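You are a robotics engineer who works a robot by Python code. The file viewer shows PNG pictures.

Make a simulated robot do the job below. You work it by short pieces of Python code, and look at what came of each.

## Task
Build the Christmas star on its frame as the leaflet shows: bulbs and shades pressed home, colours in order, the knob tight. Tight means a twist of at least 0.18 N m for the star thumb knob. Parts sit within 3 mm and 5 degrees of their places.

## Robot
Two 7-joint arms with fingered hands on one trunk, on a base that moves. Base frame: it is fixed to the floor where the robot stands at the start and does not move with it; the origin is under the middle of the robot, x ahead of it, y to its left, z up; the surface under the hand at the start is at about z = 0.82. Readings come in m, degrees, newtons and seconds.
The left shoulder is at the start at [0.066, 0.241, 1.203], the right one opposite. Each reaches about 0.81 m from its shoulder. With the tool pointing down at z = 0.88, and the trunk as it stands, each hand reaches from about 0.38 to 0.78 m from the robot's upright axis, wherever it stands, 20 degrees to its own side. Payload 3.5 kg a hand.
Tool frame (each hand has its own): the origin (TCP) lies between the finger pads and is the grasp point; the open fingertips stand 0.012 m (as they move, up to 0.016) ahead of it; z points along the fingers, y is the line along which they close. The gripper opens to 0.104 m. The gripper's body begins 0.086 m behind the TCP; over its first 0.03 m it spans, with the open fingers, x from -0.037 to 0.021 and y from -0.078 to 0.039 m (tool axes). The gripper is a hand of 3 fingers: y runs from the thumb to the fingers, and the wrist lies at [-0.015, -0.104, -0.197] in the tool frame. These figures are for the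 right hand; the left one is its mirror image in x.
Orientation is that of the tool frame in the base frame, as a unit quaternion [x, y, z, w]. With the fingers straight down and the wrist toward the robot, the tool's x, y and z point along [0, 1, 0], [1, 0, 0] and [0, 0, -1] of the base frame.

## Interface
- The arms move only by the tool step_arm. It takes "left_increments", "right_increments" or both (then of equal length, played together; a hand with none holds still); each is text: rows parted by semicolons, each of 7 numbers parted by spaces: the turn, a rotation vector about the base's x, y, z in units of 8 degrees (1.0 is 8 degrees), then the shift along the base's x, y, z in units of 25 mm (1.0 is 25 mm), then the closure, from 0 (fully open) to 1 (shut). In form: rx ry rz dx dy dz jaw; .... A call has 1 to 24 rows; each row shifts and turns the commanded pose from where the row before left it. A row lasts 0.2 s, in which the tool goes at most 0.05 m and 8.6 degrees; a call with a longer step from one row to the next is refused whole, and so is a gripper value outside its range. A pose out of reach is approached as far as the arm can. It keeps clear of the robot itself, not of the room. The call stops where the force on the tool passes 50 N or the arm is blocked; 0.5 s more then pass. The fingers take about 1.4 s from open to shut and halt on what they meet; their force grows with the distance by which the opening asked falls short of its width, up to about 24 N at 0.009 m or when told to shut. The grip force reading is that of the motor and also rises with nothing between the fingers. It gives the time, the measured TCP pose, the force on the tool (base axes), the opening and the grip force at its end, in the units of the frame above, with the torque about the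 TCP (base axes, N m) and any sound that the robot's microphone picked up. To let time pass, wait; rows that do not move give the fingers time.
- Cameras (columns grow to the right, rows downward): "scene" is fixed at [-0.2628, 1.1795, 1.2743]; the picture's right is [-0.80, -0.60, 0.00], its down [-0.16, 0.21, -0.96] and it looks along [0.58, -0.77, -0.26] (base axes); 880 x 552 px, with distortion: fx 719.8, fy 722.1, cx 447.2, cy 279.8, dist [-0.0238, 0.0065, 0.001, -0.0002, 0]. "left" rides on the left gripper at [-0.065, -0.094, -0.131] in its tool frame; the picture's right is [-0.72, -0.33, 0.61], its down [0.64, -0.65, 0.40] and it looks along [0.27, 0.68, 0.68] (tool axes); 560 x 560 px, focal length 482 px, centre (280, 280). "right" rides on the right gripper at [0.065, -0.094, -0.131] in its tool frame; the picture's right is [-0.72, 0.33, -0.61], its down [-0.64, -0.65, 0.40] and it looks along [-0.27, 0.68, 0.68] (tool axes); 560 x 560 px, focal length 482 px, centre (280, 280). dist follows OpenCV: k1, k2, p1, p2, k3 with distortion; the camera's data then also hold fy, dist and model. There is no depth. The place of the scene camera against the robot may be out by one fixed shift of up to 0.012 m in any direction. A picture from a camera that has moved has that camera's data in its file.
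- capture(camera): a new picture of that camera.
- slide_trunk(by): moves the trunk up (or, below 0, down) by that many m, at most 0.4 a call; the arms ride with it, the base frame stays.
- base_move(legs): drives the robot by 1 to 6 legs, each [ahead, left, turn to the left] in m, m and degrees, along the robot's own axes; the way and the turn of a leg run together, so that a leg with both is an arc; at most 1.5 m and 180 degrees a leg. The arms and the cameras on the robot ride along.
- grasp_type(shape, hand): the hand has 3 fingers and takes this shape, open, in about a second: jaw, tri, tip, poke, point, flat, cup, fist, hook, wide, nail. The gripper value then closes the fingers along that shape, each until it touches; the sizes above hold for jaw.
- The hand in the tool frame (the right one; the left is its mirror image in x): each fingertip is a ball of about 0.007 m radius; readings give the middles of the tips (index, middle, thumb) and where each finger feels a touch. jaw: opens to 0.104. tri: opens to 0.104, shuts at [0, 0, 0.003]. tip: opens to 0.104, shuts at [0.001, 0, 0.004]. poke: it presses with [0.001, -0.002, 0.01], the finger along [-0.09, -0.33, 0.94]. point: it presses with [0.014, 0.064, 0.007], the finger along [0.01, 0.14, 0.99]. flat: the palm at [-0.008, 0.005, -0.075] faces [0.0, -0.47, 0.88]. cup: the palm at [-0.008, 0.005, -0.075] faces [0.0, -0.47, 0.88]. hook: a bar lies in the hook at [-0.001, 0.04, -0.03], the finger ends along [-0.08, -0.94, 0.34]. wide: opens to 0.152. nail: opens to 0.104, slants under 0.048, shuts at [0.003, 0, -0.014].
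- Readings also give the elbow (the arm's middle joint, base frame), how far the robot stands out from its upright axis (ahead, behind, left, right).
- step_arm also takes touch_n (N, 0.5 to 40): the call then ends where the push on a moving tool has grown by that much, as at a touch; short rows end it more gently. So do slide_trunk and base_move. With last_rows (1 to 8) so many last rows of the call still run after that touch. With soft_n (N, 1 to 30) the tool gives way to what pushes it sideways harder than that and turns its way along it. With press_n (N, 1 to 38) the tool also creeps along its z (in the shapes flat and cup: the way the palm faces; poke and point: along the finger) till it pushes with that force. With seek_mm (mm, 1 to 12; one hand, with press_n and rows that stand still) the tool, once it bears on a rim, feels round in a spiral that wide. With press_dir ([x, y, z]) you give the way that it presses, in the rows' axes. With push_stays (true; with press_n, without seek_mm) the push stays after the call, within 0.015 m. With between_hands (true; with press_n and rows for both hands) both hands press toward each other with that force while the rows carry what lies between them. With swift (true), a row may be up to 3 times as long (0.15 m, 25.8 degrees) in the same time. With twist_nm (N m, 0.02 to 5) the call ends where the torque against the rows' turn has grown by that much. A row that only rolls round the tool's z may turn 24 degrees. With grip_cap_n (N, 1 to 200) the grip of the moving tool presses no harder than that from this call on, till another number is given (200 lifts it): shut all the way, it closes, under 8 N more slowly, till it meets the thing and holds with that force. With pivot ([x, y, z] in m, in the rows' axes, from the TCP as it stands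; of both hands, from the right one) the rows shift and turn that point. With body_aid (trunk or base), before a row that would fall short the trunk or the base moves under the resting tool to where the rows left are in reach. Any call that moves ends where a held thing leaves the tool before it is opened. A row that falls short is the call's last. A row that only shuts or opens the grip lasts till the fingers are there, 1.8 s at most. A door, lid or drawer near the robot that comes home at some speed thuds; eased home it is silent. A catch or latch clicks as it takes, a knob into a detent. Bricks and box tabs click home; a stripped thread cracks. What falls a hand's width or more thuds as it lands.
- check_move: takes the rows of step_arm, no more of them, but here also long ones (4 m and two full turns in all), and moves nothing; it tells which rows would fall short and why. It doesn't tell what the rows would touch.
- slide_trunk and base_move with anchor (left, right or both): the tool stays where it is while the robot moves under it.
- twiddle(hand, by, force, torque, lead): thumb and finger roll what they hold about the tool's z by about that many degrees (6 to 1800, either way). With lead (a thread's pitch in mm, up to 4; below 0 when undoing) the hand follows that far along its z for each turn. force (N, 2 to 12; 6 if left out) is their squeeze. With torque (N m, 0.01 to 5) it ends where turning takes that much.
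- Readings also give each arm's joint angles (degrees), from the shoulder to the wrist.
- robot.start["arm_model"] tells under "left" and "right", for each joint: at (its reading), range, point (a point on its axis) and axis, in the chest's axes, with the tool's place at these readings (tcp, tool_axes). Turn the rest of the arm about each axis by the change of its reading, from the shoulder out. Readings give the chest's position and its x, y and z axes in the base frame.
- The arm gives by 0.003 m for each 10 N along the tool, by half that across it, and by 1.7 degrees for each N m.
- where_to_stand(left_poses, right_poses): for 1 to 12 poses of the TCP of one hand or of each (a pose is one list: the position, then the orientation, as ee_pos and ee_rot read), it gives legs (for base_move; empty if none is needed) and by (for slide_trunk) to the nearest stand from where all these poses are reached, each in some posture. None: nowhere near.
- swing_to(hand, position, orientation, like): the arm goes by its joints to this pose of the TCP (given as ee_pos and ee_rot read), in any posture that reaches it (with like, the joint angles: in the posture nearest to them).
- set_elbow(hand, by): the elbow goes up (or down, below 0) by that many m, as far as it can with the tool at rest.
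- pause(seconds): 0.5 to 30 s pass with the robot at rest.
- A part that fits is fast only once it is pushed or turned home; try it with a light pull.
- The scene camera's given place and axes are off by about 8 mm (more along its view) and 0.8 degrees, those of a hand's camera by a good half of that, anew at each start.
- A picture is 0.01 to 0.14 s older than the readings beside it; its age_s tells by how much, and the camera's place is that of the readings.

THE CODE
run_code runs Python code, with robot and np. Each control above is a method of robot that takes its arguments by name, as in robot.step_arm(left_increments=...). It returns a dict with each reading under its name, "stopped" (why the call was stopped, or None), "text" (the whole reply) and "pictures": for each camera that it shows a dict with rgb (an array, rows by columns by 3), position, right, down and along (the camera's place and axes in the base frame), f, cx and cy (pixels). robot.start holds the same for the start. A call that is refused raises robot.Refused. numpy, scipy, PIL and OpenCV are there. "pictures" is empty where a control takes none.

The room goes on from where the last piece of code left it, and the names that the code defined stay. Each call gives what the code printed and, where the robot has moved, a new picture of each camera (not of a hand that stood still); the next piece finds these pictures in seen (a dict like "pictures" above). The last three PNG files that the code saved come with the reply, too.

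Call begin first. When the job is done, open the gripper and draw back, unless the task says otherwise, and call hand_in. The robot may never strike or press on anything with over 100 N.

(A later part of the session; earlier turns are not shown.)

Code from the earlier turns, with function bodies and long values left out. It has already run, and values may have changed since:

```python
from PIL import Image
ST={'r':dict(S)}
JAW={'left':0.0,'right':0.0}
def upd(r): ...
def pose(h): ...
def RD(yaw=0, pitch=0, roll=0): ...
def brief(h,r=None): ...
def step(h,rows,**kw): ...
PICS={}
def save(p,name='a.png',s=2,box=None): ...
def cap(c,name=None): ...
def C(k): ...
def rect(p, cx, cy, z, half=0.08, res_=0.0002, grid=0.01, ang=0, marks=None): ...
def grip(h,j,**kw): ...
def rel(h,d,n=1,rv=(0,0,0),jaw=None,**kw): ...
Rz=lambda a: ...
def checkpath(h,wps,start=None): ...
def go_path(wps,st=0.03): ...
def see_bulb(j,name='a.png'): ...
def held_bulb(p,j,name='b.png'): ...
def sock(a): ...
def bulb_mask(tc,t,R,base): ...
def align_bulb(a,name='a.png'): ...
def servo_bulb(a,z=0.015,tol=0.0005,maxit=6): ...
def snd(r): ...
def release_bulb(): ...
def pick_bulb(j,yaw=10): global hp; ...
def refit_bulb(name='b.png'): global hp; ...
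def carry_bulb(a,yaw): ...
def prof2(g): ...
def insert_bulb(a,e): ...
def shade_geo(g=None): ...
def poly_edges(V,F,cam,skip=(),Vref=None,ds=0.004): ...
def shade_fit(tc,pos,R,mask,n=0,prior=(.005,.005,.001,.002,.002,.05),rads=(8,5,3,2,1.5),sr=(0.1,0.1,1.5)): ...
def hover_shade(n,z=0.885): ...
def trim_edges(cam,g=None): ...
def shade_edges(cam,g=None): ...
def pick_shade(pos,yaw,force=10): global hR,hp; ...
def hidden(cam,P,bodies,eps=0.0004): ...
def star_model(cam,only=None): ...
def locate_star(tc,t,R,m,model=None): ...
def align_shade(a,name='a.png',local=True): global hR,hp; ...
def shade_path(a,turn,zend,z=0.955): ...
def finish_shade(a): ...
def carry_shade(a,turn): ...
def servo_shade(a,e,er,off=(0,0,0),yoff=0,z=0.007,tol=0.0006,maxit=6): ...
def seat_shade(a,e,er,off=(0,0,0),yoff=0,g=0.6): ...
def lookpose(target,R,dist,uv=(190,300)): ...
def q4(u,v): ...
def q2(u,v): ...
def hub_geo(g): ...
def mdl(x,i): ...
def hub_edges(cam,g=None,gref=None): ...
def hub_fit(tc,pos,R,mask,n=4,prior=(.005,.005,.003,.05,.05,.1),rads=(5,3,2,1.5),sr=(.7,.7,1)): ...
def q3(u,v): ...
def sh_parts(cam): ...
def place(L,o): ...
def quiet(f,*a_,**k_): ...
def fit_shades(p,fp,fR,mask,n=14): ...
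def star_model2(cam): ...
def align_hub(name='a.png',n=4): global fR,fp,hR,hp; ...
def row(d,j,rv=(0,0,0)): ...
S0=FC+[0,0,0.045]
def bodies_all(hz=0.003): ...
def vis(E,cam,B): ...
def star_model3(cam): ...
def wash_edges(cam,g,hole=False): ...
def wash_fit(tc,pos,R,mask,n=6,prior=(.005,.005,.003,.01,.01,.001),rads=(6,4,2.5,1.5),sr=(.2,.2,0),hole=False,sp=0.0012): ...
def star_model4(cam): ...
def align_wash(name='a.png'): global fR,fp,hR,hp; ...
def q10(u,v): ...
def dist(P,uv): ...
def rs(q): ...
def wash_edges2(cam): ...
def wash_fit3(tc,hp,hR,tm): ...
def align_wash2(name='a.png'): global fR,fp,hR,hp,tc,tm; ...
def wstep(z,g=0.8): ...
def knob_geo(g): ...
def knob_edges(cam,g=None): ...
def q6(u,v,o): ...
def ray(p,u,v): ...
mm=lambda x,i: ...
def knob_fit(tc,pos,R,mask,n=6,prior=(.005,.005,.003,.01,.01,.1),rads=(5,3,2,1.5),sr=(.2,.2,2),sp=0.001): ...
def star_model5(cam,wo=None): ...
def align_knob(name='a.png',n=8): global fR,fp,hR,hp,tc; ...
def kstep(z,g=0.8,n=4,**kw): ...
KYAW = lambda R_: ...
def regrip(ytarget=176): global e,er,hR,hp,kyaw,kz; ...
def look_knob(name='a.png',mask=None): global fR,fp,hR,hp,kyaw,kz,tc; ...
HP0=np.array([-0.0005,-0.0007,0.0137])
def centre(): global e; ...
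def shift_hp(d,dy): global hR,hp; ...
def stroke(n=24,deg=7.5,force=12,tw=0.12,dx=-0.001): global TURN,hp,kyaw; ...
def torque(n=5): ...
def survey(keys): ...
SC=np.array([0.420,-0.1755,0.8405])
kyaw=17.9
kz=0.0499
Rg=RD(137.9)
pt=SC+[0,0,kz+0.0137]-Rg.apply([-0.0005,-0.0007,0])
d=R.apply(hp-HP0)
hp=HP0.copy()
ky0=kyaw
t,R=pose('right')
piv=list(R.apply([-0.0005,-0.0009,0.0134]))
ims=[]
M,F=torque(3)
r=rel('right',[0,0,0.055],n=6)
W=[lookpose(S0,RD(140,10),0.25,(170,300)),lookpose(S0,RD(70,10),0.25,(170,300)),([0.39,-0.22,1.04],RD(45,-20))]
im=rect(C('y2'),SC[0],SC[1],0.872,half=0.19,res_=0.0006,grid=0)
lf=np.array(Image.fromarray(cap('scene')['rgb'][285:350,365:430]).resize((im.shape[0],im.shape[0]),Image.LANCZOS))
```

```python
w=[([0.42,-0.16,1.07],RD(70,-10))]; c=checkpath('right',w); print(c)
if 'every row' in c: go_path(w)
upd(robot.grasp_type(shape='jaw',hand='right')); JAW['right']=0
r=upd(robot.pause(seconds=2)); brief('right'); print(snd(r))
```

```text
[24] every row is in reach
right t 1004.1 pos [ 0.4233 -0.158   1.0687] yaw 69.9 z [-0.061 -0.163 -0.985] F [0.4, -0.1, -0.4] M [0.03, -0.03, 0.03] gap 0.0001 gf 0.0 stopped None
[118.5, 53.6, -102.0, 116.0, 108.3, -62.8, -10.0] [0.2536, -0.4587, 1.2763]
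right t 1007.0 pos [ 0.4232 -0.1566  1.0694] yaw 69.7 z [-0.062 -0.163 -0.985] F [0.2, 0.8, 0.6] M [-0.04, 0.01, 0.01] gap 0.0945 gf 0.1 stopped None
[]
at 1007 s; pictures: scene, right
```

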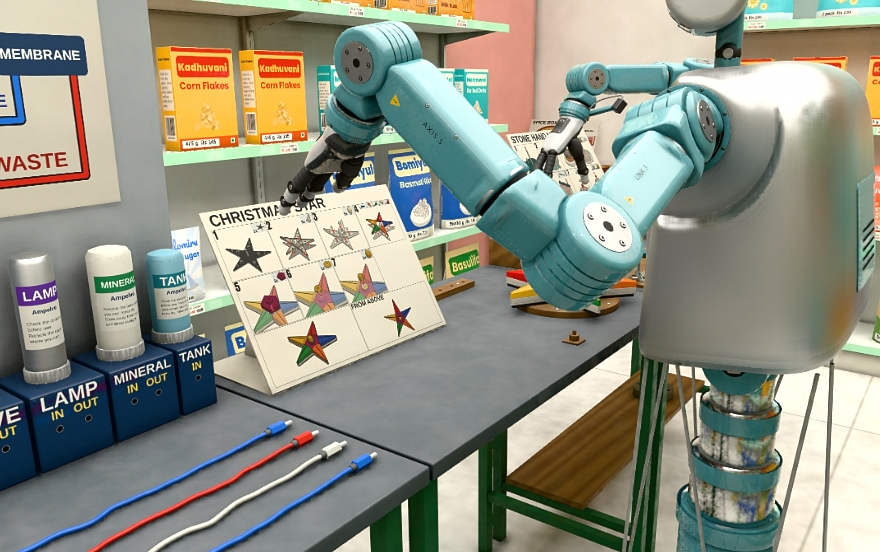

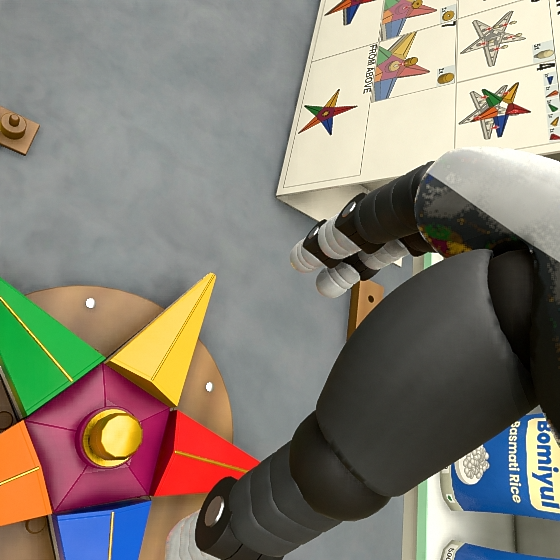

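Request:
hand_in()

```text
Handed in.
```

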